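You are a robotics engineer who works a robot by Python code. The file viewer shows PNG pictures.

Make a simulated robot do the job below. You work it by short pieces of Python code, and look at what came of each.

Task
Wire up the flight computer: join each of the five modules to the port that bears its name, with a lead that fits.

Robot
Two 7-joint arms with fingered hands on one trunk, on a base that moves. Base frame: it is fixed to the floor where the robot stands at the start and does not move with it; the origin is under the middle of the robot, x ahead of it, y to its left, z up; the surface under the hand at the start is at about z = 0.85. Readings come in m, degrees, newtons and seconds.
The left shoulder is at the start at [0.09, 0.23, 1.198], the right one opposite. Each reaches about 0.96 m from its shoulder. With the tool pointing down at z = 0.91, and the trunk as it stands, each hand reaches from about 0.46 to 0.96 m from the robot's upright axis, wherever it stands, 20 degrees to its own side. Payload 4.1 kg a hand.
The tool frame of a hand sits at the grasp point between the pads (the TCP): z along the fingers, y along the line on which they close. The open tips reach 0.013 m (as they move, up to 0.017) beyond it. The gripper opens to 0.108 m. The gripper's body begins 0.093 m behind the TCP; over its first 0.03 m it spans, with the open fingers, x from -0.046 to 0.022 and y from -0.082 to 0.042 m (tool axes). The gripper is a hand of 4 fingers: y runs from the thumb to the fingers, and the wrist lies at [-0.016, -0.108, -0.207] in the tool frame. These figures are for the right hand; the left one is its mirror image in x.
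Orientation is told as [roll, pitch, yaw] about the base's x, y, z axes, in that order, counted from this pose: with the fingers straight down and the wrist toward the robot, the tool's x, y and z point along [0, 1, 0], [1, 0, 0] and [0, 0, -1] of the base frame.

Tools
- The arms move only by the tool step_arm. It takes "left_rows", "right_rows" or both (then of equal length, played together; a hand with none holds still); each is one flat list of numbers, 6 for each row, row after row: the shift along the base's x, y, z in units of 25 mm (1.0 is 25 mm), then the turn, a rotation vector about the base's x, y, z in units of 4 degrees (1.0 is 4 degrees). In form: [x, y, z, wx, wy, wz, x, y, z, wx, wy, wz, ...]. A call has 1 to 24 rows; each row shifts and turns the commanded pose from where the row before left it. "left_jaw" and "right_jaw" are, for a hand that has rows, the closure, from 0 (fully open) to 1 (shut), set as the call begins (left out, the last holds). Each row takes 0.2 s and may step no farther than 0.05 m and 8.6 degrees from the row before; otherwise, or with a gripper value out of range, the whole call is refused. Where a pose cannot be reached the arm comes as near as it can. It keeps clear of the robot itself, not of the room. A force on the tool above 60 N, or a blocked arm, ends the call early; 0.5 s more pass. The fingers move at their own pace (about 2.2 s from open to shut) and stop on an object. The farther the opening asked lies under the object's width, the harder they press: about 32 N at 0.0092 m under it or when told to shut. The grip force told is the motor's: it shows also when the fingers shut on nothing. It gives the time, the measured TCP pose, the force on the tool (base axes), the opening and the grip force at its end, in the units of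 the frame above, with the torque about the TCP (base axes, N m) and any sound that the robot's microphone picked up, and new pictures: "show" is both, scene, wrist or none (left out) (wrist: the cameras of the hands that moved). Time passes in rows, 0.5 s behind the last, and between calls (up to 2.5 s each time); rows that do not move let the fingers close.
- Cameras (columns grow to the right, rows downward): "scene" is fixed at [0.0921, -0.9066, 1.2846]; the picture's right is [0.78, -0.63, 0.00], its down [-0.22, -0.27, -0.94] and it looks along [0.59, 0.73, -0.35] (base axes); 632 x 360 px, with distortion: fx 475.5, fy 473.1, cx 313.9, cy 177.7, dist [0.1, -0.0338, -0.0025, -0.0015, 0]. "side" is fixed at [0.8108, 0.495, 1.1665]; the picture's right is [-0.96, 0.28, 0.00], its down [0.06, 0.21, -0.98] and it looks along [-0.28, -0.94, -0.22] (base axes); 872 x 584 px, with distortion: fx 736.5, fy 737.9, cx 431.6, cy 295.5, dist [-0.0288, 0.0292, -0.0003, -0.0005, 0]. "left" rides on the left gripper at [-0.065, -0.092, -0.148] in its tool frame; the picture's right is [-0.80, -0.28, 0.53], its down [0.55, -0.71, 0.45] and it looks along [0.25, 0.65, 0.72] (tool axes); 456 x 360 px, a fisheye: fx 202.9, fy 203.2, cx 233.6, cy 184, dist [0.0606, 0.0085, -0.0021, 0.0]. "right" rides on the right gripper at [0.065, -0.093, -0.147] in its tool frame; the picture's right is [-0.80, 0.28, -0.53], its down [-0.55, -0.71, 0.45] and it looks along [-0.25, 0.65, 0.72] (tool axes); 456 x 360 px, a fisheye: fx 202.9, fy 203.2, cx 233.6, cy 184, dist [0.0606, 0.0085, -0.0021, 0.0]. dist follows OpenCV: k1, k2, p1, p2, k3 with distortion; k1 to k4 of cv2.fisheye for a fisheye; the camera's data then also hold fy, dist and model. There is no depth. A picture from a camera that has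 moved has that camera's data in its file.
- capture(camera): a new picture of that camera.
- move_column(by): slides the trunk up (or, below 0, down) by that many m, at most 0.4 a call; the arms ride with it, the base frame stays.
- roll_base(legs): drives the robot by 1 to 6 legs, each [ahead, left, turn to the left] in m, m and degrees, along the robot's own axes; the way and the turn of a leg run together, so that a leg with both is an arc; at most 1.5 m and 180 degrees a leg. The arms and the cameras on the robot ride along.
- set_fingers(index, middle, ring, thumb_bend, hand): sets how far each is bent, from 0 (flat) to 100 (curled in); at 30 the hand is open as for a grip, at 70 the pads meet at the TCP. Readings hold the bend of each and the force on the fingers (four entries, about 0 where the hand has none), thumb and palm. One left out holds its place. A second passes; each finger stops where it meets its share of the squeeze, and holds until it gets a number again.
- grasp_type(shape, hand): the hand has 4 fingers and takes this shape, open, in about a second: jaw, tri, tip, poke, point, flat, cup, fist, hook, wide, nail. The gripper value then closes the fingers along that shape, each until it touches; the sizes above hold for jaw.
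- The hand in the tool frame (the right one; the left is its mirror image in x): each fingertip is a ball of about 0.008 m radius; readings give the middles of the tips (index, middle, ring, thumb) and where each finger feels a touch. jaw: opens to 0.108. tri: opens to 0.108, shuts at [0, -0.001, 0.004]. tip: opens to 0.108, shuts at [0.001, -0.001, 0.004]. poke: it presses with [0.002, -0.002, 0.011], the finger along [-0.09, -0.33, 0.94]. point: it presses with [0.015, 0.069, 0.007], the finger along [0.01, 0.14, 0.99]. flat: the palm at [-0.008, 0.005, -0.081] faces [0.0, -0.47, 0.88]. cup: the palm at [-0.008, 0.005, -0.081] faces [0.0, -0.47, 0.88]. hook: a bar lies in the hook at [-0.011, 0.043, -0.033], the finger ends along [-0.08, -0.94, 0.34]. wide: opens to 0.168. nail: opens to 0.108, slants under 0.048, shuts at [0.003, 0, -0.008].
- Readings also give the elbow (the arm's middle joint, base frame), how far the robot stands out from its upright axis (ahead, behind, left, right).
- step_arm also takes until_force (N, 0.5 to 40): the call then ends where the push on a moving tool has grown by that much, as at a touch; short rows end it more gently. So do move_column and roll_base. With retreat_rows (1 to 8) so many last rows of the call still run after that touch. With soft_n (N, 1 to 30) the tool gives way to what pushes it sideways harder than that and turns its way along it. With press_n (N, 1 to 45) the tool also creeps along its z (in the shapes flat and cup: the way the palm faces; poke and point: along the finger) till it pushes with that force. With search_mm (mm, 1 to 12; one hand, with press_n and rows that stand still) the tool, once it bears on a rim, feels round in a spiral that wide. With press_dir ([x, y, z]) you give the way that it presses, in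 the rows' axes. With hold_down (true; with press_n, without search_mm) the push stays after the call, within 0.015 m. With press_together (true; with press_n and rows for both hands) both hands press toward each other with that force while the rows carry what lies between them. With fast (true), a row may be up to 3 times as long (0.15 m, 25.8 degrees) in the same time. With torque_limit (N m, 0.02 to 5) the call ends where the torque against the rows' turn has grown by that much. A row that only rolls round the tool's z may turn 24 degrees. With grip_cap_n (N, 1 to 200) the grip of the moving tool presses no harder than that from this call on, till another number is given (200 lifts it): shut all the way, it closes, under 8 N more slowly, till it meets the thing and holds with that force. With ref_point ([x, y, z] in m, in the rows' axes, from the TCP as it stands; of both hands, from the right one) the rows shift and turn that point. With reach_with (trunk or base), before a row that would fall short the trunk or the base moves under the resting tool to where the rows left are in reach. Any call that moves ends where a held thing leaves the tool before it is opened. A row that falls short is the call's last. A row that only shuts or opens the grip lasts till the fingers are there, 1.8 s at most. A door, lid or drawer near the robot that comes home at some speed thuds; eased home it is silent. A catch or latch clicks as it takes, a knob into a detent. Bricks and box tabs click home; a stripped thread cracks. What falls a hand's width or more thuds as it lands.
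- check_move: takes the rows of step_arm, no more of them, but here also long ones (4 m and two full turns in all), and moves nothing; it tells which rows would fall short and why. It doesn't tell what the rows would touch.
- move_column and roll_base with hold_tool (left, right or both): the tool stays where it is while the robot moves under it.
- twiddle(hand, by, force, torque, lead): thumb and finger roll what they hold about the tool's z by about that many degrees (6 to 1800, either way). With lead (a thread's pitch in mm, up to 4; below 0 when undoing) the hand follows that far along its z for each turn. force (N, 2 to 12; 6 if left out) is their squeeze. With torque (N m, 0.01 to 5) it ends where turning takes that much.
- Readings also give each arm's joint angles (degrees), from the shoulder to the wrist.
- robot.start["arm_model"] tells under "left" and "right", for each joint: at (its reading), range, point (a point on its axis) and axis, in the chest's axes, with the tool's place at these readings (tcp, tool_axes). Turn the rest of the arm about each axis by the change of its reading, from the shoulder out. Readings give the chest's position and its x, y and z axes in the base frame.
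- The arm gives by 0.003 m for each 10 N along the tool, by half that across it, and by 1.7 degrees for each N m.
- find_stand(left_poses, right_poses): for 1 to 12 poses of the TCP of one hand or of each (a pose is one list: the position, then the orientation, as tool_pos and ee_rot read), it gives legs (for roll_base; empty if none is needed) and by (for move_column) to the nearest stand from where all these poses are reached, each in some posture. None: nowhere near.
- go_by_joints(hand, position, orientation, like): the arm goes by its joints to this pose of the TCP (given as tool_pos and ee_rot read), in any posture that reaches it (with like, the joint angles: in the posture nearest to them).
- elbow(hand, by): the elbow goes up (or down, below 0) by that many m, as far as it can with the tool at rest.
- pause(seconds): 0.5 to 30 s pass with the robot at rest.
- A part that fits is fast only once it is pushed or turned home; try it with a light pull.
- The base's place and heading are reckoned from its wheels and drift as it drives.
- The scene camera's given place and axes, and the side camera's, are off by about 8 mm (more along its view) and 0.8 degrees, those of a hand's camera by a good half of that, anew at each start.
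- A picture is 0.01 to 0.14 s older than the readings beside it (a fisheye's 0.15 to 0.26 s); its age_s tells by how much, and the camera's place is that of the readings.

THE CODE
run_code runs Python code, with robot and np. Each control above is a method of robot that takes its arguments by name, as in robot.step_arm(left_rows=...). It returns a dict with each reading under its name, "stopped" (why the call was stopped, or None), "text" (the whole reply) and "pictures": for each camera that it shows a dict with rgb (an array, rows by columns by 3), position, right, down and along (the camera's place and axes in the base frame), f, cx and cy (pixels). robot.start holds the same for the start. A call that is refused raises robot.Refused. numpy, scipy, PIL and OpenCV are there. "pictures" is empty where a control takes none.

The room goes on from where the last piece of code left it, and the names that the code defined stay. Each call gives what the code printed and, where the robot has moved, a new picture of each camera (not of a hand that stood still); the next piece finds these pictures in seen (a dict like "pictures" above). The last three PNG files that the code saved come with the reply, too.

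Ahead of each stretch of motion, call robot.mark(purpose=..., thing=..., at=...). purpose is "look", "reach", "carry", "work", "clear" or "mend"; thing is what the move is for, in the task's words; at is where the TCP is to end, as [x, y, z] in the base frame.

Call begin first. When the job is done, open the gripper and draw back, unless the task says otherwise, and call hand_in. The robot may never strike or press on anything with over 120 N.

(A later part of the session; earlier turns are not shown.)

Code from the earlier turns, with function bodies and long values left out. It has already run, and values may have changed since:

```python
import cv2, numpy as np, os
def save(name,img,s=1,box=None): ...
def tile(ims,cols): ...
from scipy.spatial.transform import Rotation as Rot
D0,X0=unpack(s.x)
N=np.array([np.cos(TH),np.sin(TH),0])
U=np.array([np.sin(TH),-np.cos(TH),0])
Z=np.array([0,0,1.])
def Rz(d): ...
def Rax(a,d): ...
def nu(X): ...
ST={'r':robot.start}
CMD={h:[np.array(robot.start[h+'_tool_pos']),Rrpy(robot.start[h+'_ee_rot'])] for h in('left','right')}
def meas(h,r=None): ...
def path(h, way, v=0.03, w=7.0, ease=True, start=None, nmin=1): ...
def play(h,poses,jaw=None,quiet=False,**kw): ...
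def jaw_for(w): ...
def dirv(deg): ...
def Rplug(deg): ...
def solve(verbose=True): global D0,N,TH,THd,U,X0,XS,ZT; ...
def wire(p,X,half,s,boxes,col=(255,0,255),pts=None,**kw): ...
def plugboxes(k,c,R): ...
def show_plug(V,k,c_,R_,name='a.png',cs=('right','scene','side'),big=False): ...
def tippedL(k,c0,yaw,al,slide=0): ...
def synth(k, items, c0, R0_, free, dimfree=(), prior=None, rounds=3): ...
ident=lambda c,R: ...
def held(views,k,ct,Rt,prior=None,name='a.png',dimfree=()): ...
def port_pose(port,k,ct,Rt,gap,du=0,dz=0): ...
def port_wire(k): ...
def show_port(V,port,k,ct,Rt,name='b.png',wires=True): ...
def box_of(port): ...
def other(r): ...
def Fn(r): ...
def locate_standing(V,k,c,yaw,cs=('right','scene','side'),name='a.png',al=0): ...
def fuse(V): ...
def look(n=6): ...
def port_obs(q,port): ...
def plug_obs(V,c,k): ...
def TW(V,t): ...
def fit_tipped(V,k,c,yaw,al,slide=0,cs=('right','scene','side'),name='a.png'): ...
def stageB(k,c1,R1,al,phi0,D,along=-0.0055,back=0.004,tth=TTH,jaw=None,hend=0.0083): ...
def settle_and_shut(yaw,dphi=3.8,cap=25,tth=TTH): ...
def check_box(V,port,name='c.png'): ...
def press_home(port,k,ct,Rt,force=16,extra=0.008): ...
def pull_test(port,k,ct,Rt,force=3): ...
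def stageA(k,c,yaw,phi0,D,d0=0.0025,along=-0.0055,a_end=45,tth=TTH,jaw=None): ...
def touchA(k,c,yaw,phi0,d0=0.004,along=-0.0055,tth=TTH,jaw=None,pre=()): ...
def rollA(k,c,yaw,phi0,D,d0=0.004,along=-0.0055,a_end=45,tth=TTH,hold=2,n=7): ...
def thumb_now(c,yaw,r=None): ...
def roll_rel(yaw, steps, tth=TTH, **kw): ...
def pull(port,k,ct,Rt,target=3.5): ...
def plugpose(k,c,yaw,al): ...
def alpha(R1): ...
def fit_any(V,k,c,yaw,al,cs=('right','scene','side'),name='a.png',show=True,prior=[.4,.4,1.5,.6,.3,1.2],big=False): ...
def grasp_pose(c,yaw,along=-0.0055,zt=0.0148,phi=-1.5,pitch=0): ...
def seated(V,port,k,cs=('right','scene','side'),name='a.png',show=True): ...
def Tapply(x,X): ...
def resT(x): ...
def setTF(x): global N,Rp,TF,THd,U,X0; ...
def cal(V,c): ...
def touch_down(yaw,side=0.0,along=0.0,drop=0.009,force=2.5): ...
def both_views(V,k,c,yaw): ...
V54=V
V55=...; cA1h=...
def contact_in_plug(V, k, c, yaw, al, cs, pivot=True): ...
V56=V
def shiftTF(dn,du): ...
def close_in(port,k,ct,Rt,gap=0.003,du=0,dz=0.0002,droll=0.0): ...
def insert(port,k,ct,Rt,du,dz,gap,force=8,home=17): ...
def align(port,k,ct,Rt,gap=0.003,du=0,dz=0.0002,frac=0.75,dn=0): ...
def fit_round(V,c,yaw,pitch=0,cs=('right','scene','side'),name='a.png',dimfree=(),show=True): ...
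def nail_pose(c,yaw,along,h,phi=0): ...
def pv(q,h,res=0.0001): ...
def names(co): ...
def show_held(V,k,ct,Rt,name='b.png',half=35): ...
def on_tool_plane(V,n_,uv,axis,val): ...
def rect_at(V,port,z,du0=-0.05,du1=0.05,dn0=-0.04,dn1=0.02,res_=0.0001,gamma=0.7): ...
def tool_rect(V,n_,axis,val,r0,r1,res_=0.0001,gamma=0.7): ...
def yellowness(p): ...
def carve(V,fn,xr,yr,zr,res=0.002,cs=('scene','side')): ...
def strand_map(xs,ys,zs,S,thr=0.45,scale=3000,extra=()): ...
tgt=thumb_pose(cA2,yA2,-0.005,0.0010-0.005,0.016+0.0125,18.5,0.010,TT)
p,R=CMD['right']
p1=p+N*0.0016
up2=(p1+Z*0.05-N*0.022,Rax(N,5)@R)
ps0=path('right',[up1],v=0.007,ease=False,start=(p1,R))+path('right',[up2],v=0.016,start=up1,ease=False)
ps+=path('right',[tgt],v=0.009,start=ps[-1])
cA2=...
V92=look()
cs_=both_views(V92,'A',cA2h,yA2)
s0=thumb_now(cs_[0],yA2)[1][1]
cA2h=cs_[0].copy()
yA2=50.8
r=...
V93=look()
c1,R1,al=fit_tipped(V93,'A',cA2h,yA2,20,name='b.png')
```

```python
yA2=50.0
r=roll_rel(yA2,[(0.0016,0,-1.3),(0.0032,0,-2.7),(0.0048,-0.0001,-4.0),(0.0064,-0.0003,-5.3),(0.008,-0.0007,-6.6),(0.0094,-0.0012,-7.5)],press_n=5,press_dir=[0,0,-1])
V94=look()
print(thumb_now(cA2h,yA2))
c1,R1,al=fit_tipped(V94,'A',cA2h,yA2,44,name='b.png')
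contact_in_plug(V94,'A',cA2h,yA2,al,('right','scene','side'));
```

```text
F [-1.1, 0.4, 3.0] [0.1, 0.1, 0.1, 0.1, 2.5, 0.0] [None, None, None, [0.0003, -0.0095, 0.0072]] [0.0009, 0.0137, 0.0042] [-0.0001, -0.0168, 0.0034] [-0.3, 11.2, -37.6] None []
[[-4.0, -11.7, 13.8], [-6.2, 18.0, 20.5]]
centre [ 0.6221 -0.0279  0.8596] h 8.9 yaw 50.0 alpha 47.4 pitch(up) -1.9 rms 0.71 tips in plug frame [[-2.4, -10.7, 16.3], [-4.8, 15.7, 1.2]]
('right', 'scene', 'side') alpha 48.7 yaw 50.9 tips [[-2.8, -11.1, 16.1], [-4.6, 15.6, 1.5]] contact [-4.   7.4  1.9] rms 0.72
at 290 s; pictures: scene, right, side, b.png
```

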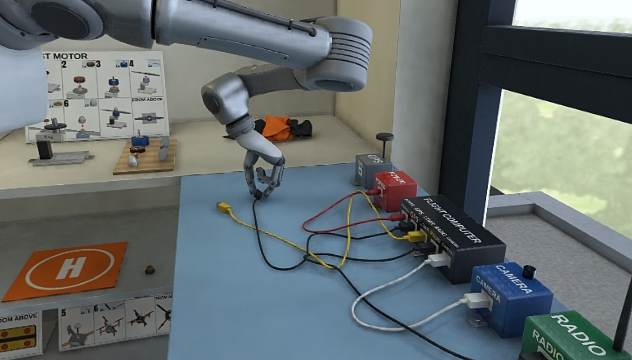

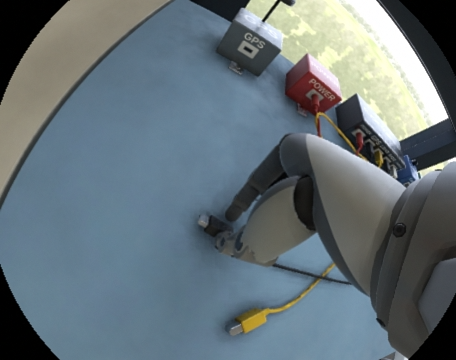

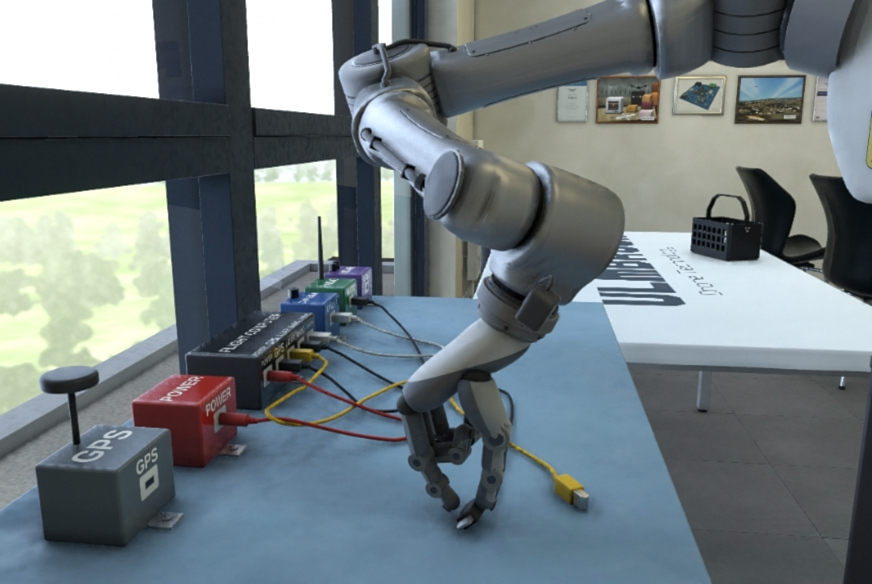

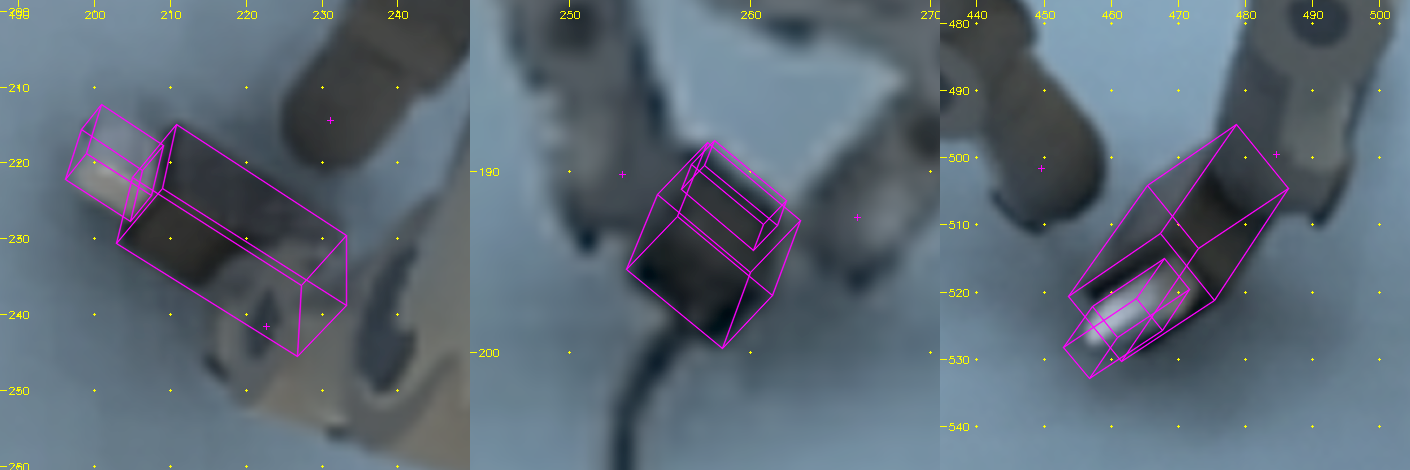

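```python
cQ,yq=stageB('A',c1,R1,al+0.5,11.2,0.0302)
V95=look()
c2,R2,al2=fit_any(V95,'A',cQ+np.cross(Z,dirv(yq))*0.010,yq,85)
```

```text
d now 6.5 now minus plan [ 1.8 -0.7 -0.6] off [ 0.1 -0.5  0.1]
[[14.3, 20.1, 11.2], [15.4, 19.1, 11.2], [16.4, 18.0, 11.2], [17.5, 16.5, 8.9], [18.5, 14.7, 5.6], [19.3, 12.7, 1.9], [20.0, 10.5, -2.1], [20.0, 8.3, -6.0]]
t 292.2 stopped None | pos [0.6175, -0.0281, 0.8643] nu [ 0.5707 -0.2376  0.8643] rot [0.2, -5.9, -39.9] | err mm [-0.9  1.   0.6]
   F [0.0, 0.2, 3.6] T [0.05, 0.03, 0.03] w 0.0146 grip 4.3 ff [1.1, 0.1, 0.1, 0.0, 3.8, 0.0] tips [[0.0004, 0.0148, 0.0051], [-0.009, -0.0043, -0.0509], [-0.0266, -0.0071, -0.059], [-0.0001, -0.0168, 0.0034]] q [56.9, 52.9, -81.0, 114.9, -138.7, 110.5, -34.5]
   extra {'right_touch': [[0.0002, 0.0084, 0.0042], None, None, [0.0025, -0.0158, 0.0099]], "right joints allow a turn about the tool's z of": [280.0, -160.0]}
[[0.0002, 0.0084, 0.0042], None, None, [0.0025, -0.0158, 0.0099]]
centre [ 0.6203 -0.0255  0.857 ] h 6.4 (on table 5.2) yaw 50.7 alpha 88.9 pitch -2.5 rms 0.67 tips in plug [[-4.4, -14.8, 4.5], [-4.5, 16.8, 2.3]]
at 293 s; pictures: scene, right, side, a.png
```

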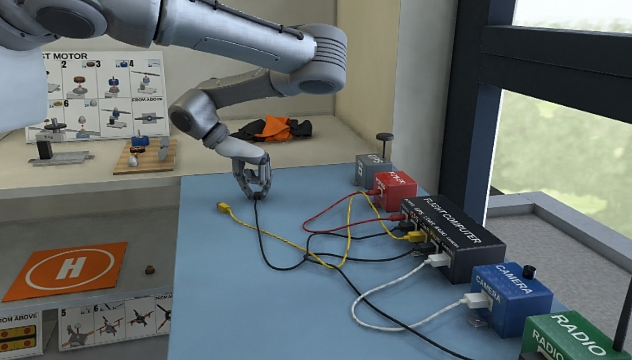

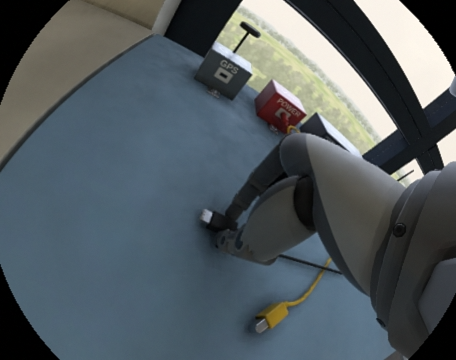

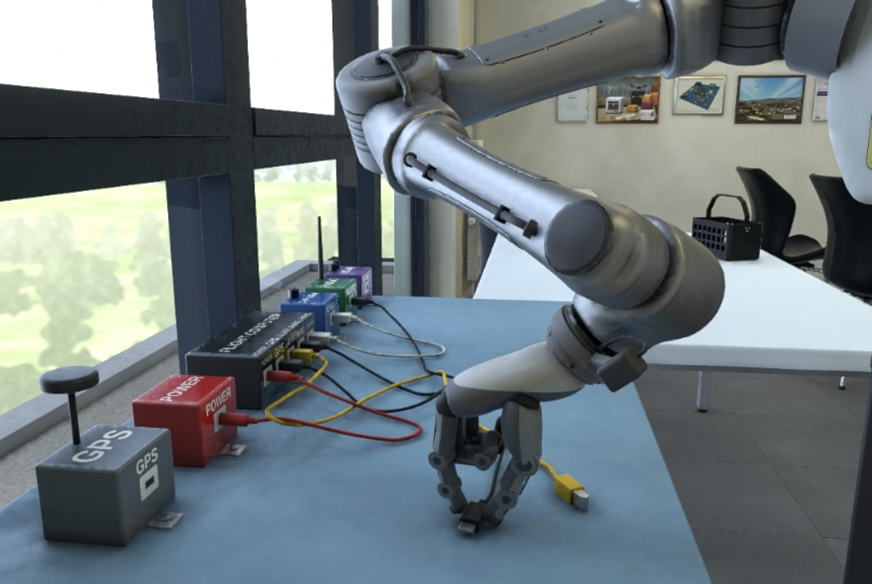

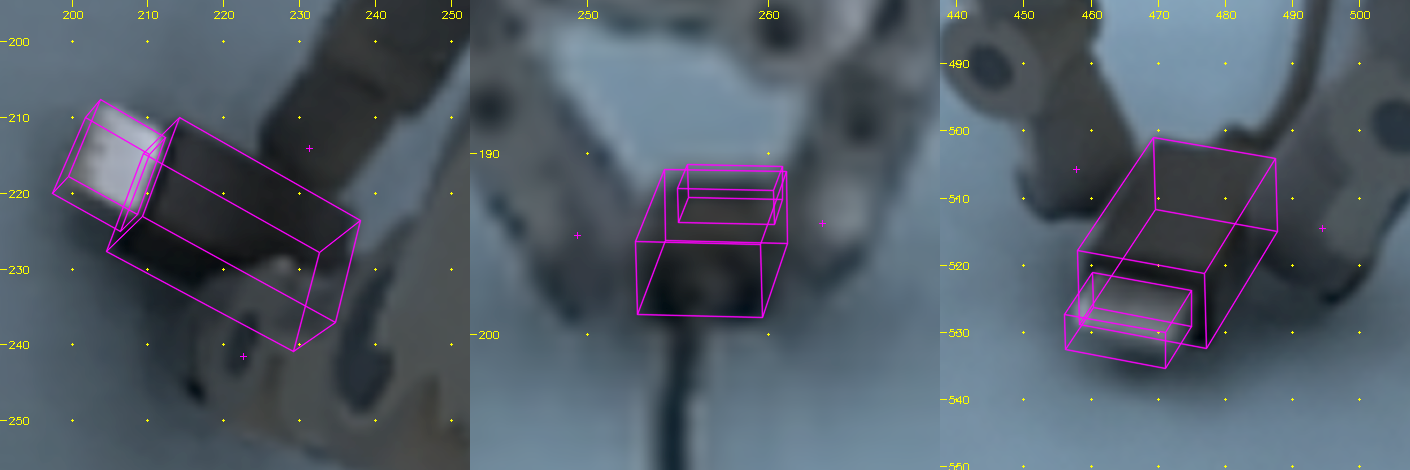

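```python
robot.mark(purpose='reach',thing='GPS lead plug',at=[round(float(v),4) for v in CMD['right'][0]])
r=settle_and_shut(yq)
V96=look()
ct,Rt=held([(V96,('right','scene','side'))],'A',np.array([0.006,0,0.007]),Rot.from_euler('xyz',[3,0,0],degrees=True).as_matrix())
show_held(V96,'A',ct,Rt)
ok=0.009<r['right_width']<0.014 and r['right_finger forces'][0]>15; print(ok)
```

```text
settled F [-0.1, 0.9, 4.3] [3.7, 0.0, 0.0, 0.0, 7.2, 0.0] [[0.0008, 0.0093, 0.0041], None, None, [0.0013, -0.0122, 0.0076]]
shut 0.0128 25.1 [23.5, 0.0, 0.0, 0.1, 23.9, 0.0] [[0.0017, 0.0089, 0.0037], None, None, [-0.0009, -0.0077, 0.0029]]
in tool: centre [4.8 0.5 7.1] rot xyz [ 5.1 -0.6 -0.4] tip [28.1  0.4  7.3] sd [0.08 0.14 0.1  0.19 0.1  0.12] rms 0.62 
True
at 295 s; pictures: scene, right, side, a.png, b.png
```

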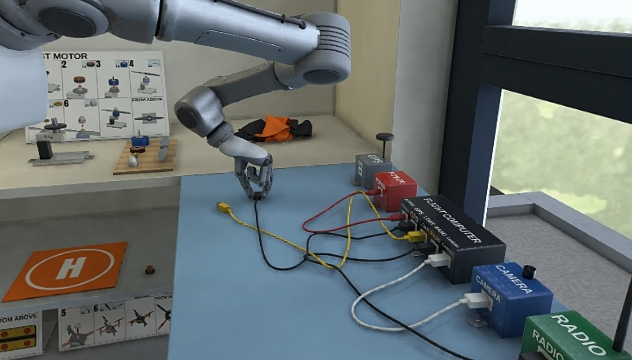

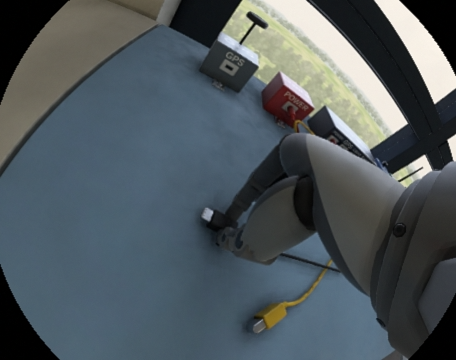

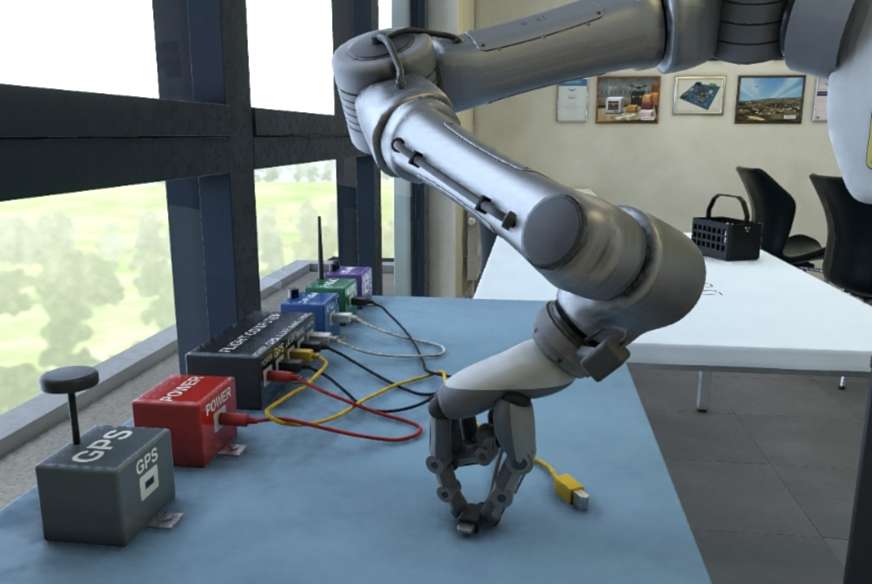

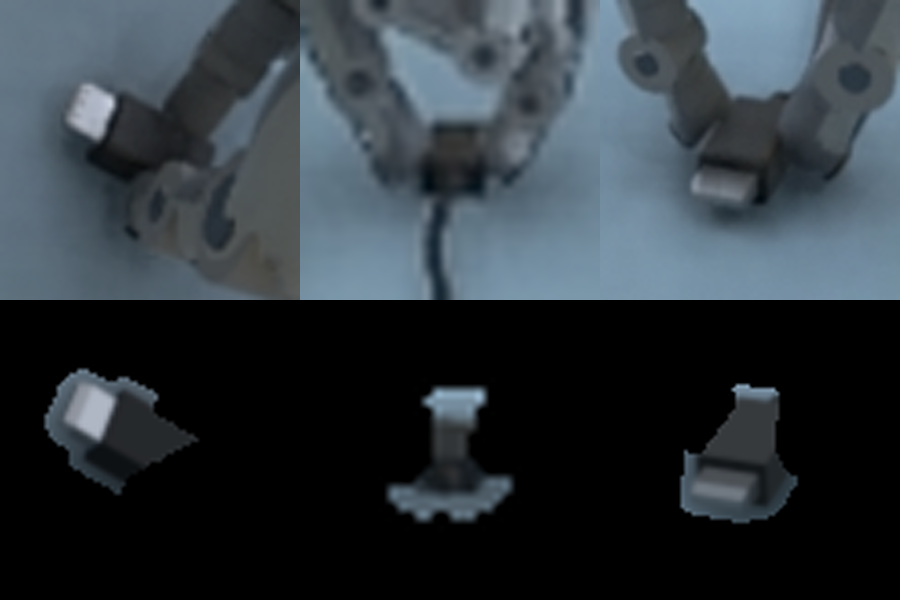

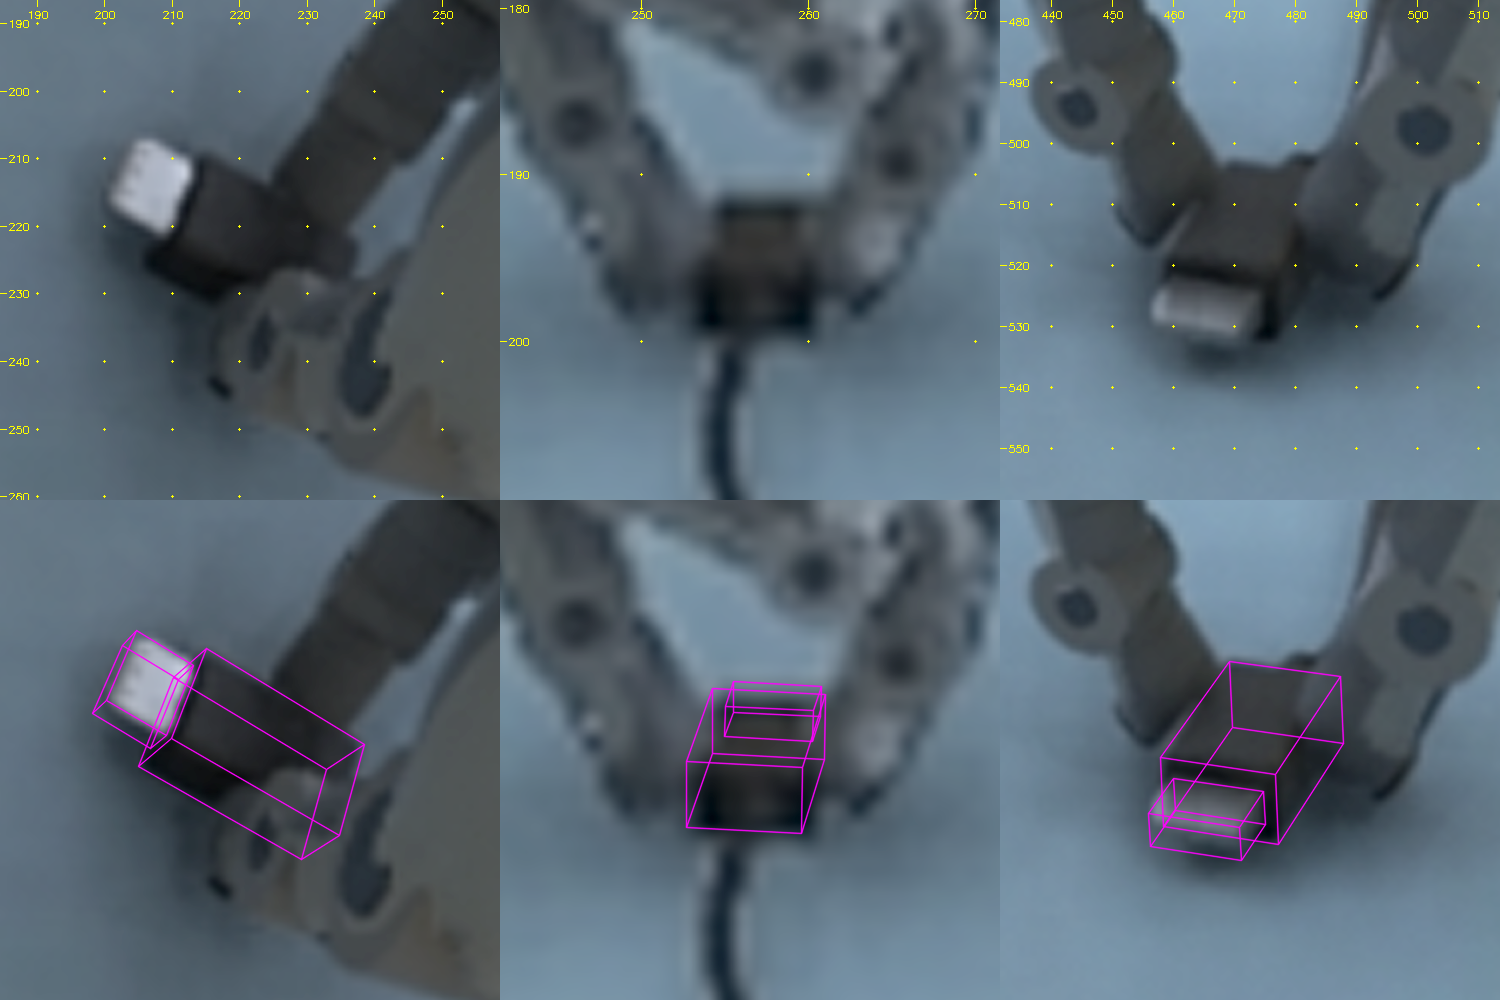

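```python
g1=port_pose('mGPS','A',ct,Rt,0.035,du=-0.004,dz=0.016); g2=port_pose('mGPS','A',ct,Rt,0.009,du=-0.002,dz=0.001)
p,R=CMD['right']
way=[(p+Z*0.03+np.array([0.012,0.0,0]),Rz(-5)@R),(np.array([0.71,-0.04,0.922]),Rax(dirv(12),-4)@Rplug(12)),g1]
ps=path('right',way,v=0.022,w=7.0,ease=False); ps+=path('right',[g2],v=0.009,start=ps[-1],ease=False); ps.append(ps[-1]); print(len(ps))
robot.mark(purpose='carry',thing='GPS lead plug to the GPS module port',at=[round(float(v),4) for v in g2[0]])
r=play('right',ps)
V97=look()
ctA,RtA=ct.copy(),Rt.copy()
ct,Rt=held([(V97,('right','scene','side'))],'A',ct,Rt,prior=[1,1,1.5,1.5,1.5,1])
show_port(V97,'mGPS','A',ct,Rt); check_box(V97,'mGPS')
```

```text
17
t 299.5 stopped None | pos [0.8386, -0.0908, 0.8912] nu [ 0.7974 -0.275   0.8912] rot [0.7, -5.0, -115.4] | err mm [-0.6 -1.  -1.8]
   F [-0.4, -0.6, 0.2] T [-0.02, 0.01, 0.03] w 0.0127 grip 24.7 ff [23.2, 0.0, 0.0, 0.0, 23.1, 0.0] tips [[0.0009, 0.0148, 0.0032], [-0.0093, -0.0039, -0.0633], [-0.0265, -0.0053, -0.0704], [0.0001, -0.013, 0.0033]] q [69.7, 44.3, -90.1, 36.0, -96.4, 104.1, -29.4]
   extra {'right_touch': [[0.001, 0.0093, 0.0043], None, None, [0.0004, -0.0076, 0.0026]], "right joints allow a turn about the tool's z of": [20.0, -140.0]}
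in tool: centre [4.7 1.  7.6] rot xyz [ 7.  -3.4 -1.1] tip [27.9  0.5  8.9] sd [0.07 0.1  0.1  0.24 0.16 0.15] rms 0.69 
tip minus port (n,u,z) mm [-8.8 -1.  -2.2] plug angles in port frame [ 1.9 -2.8 -0.6]
at 299 s; pictures: scene, right, side, a.png, b.png, c.png
```

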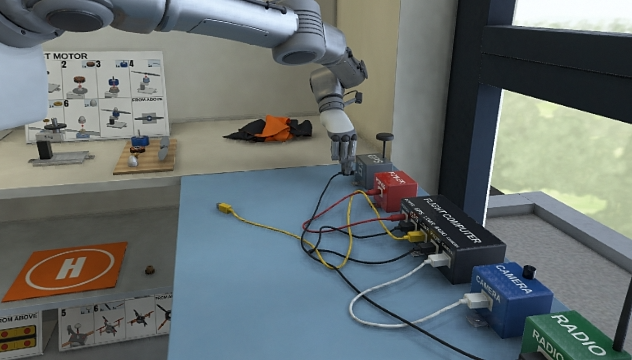

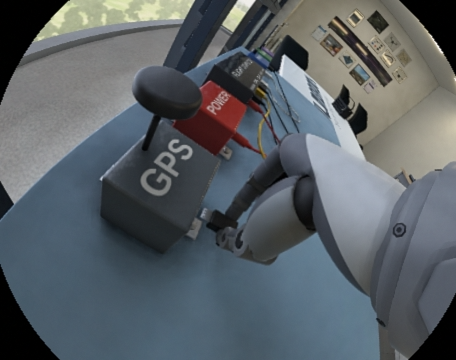

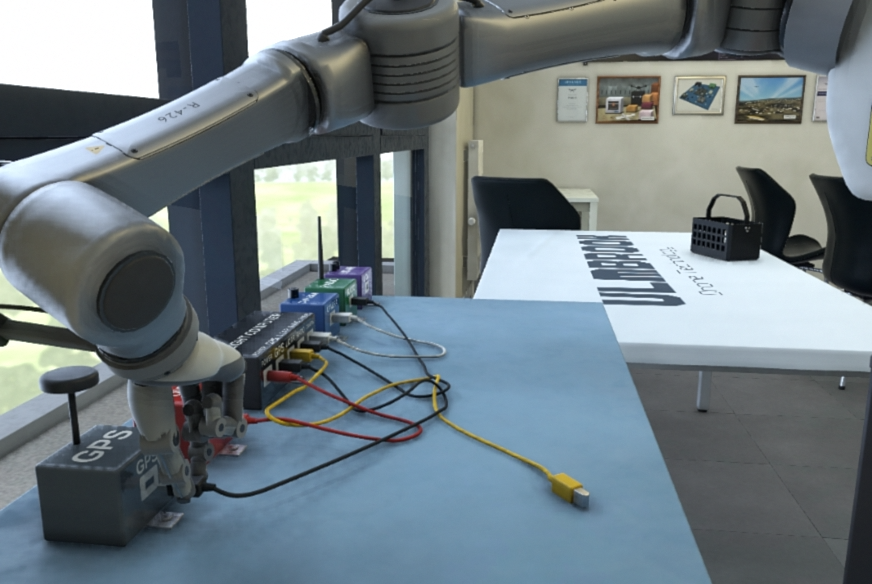

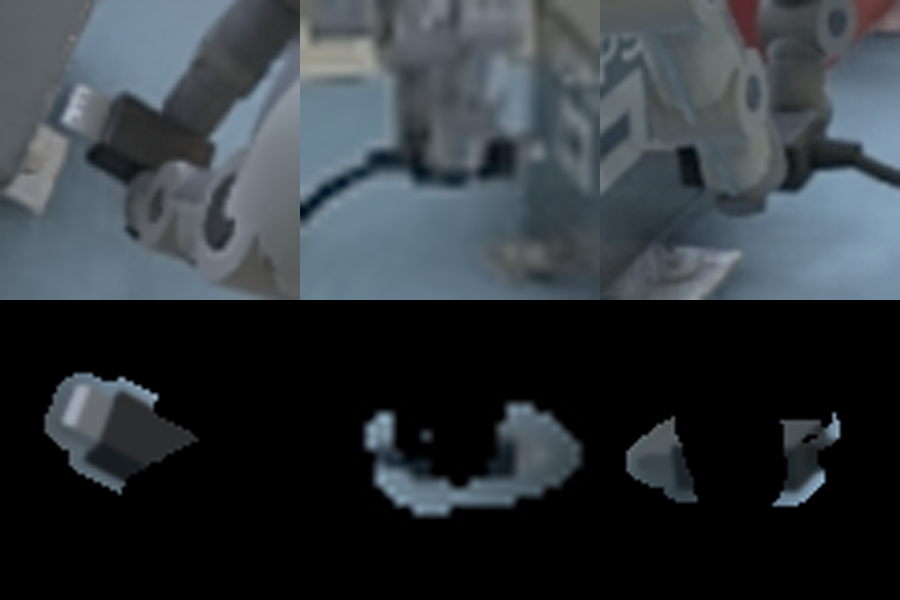

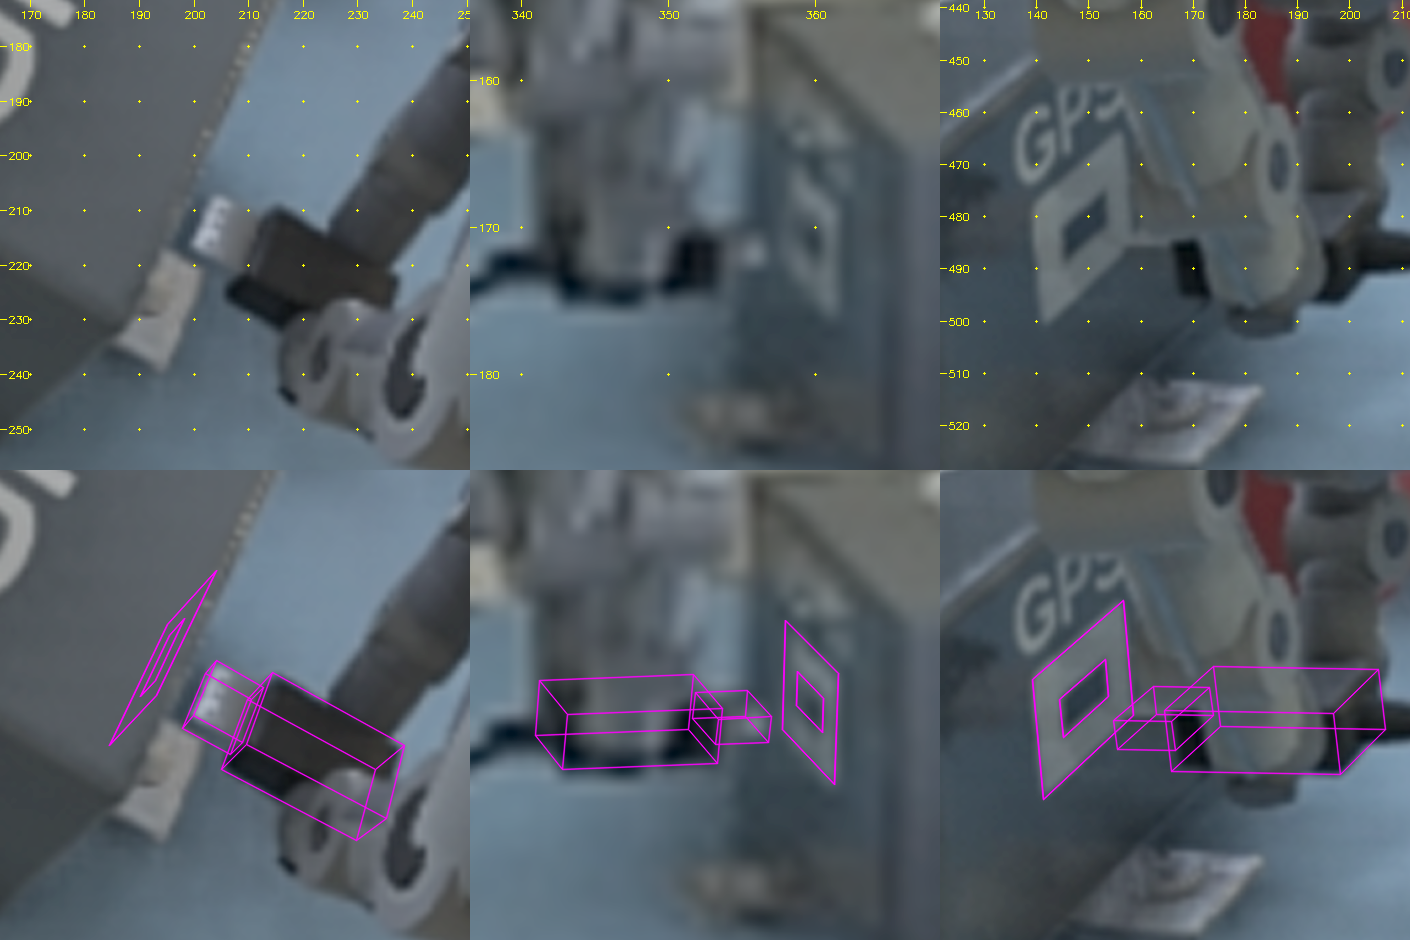

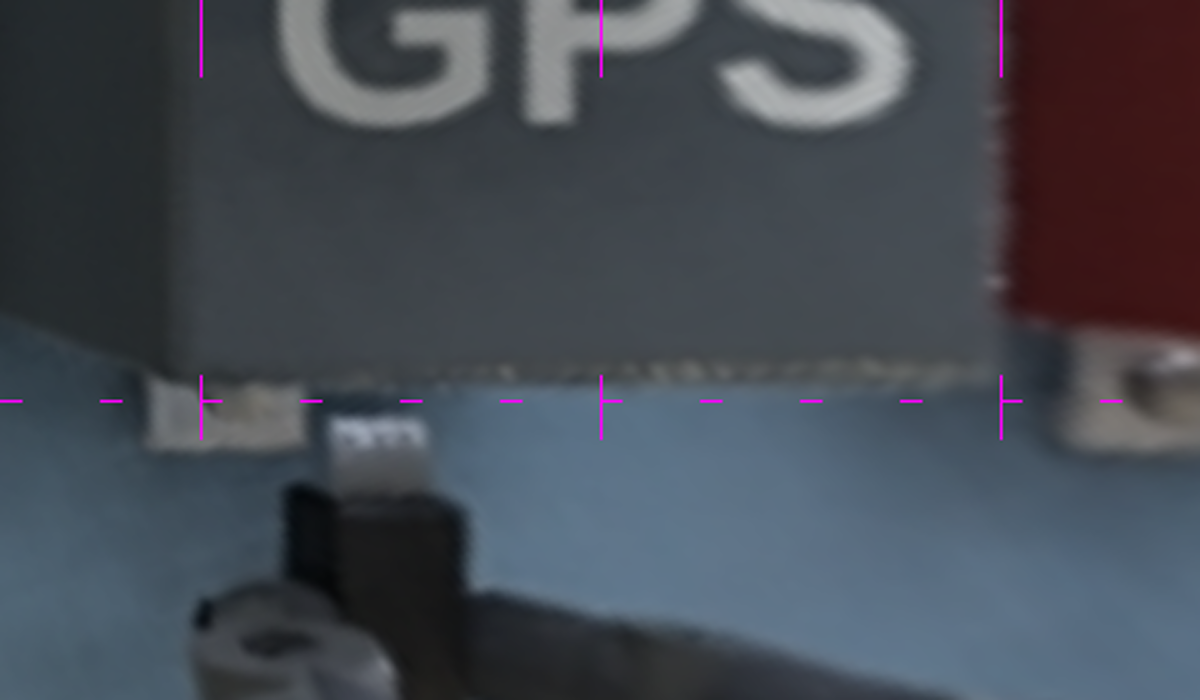

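```python
ims=[tool_rect(V_,'right',2,0.005,(-0.020,0.034),(-0.018,0.018)) for V_ in(V96,V97)]
pm_,Rm_=meas('right',V97['r'])
for nm,(c__,R__) in (('old',(ctA,RtA)),('new',(ct,Rt))):
    c1_,R1_,dim,inf=synth('A',[(V97,n_,1,ident) for n_ in('scene','side')],pm_+Rm_@c__,Rm_@R__,[('t',N),('t',U),('t',Z)],prior=[.4,.4,.4]); print(nm,'fixed only shift',inf['x'],'rms %.2f'%inf['rms'],'tip',np.round(nu(c1_+R1_[:,0]*(0.01375+0.0095)-X0['mGPS'])*1000,1))
    c1_,R1_,dim,inf=synth('A',[(V97,n_,1,ident) for n_ in('side',)],pm_+Rm_@c__,Rm_@R__,[('t',N),('t',Z),('r',U)],prior=[.4,.4,.4]); print(nm,'side only shift',inf['x'],'rms %.2f'%inf['rms'],'tip',np.round(nu(c1_+R1_[:,0]*(0.01375+0.0095)-X0['mGPS'])*1000,1))
for V_ in (V96,V97): held([(V_,('right',))],'A',ctA,RtA,prior=[1,1,3,1,1,1],name='c.png')
qq=cal(V97,'side'); Xm=X0['mGPS']-N*0.022
ims+= [cv2.resize(wire(qq,Xm,36,540/72,[],gamma=0.6),(540,540))[90:450]]
ims+= [cv2.resize(wire(qq,Xm,36,540/72,plugboxes('A',pm_+Rm_@c__,Rm_@R__)+port_wire('mGPS'),gamma=0.6,step=0),(540,540))[90:450] for c__,R__ in((ctA,RtA),(ct,Rt))]
ims+=[rect_at(V97,'mGPS',ZT+0.002,-0.027,0.027,-0.03,0.006)]
save('a.png',tile(ims,3))
```

```text
old fixed only shift [ 0.32  2.14 -0.41] rms 0.63 tip [-8.3  0.9 -1. ]
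old side only shift [-0.63  0.29 -0.81] rms 0.60 tip [-9.3 -1.2 -1.3]
new fixed only shift [ 0.27  0.87 -0.35] rms 0.62 tip [-8.5 -0.1 -2.5]
new side only shift [0. 0. 0.] rms 0.62 tip [-8.8 -1.  -2.2]
in tool: centre [4.5 0.7 7.3] rot xyz [ 5.8 -2.5  0.6] tip [27.7  0.9  8.4] sd [0.2  0.35 0.6  0.26 0.39 0.18] rms 0.71 
in tool: centre [4.5 0.9 7.7] rot xyz [ 5.2 -5.2  0.7] tip [27.7  1.2  9.8] sd [0.18 0.37 0.65 0.4  0.38 0.19] rms 0.72
at 299 s; pictures: c.png, a.png
```

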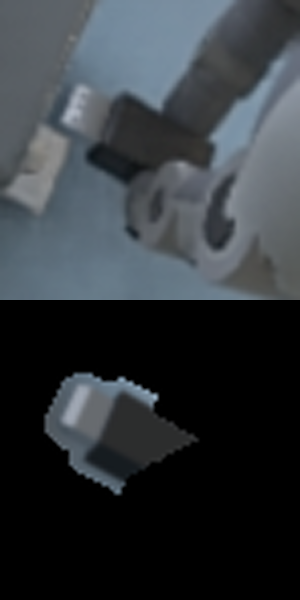

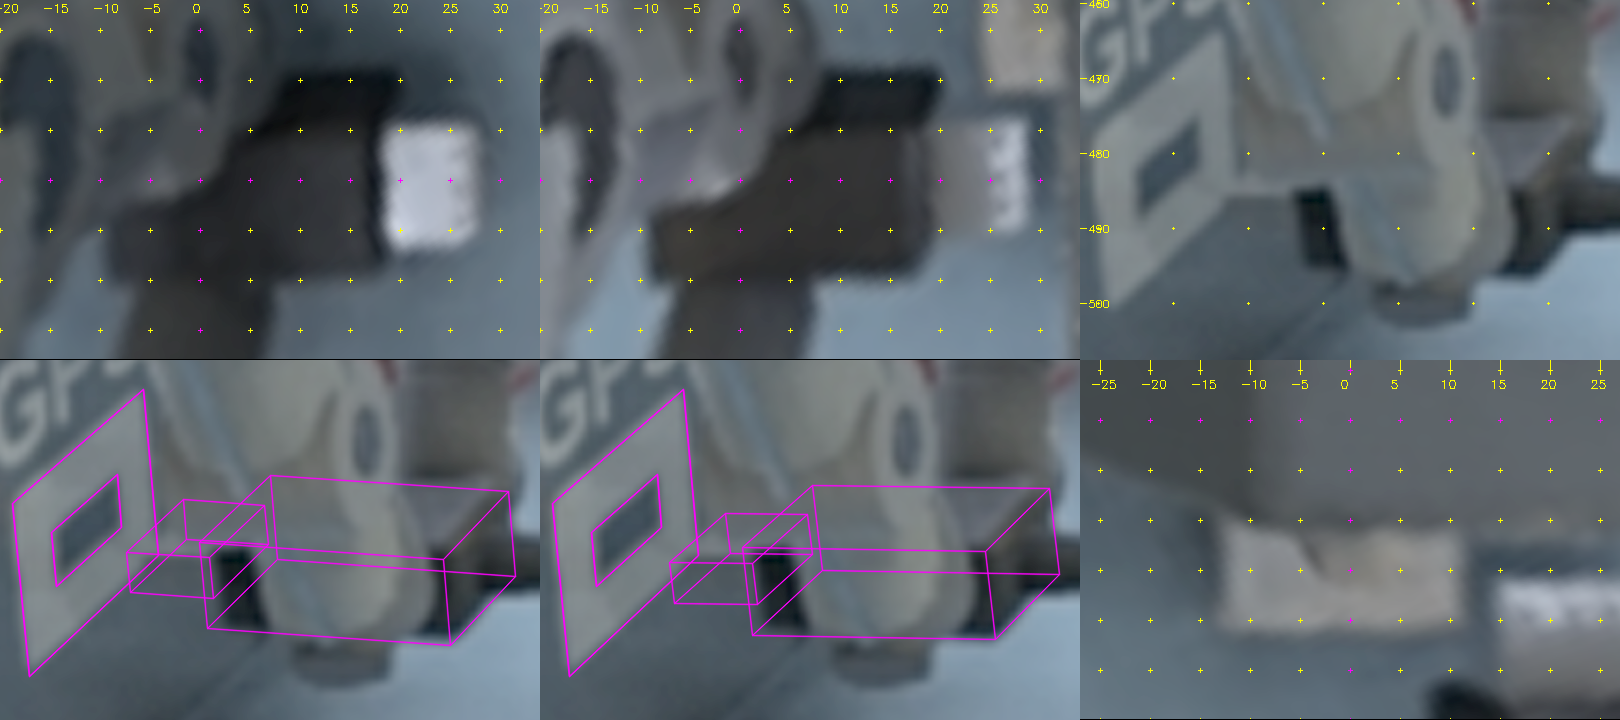

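```python
ct=np.array([0.0047,0.0007,0.0074]); Rt=Rot.from_euler('xyz',[5.8,-2.1,-0.3],degrees=True).as_matrix()
robot.mark(purpose='work',thing='GPS lead plug into the GPS module port',at=[round(float(x),4) for x in port_pose('mGPS','A',ct,Rt,-0.0095,du=-0.0007)[0]])
V98=align('mGPS','A',ct,Rt,du=-0.0007,dz=0.0004,dn=0.0005,frac=0.9)
pm_,Rm_=meas('right',V98['r']); qq=cal(V98,'side'); Xm=X0['mGPS']-N*0.018
ims=[cv2.resize(wire(qq,Xm,36,540/72,[],gamma=0.6),(540,540))[90:450],cv2.resize(wire(qq,Xm,36,540/72,plugboxes('A',pm_+Rm_@ct,Rm_@Rt)+port_wire('mGPS'),gamma=0.6,step=0),(540,540))[90:450],tool_rect(V98,'right',2,0.005,(-0.020,0.034),(-0.018,0.018)),rect_at(V98,'mGPS',ZT+0.002,-0.027,0.027,-0.03,0.006),rect_at(V98,'mGPS',0.8873,-0.027,0.027,-0.03,0.006)]
save('a.png',tile(ims,3))
```

```text
fixed only, shift nuz [ 0.23  1.78 -0.7 ] [0.15 0.25 0.14] None
tip minus port (n,u,z) mm [-2.7 -0.7  1.2] plug angles in port frame [-0.1 -0.5  0.2]
at 301 s; pictures: scene, right, side, b.png, c.png, a.png
```

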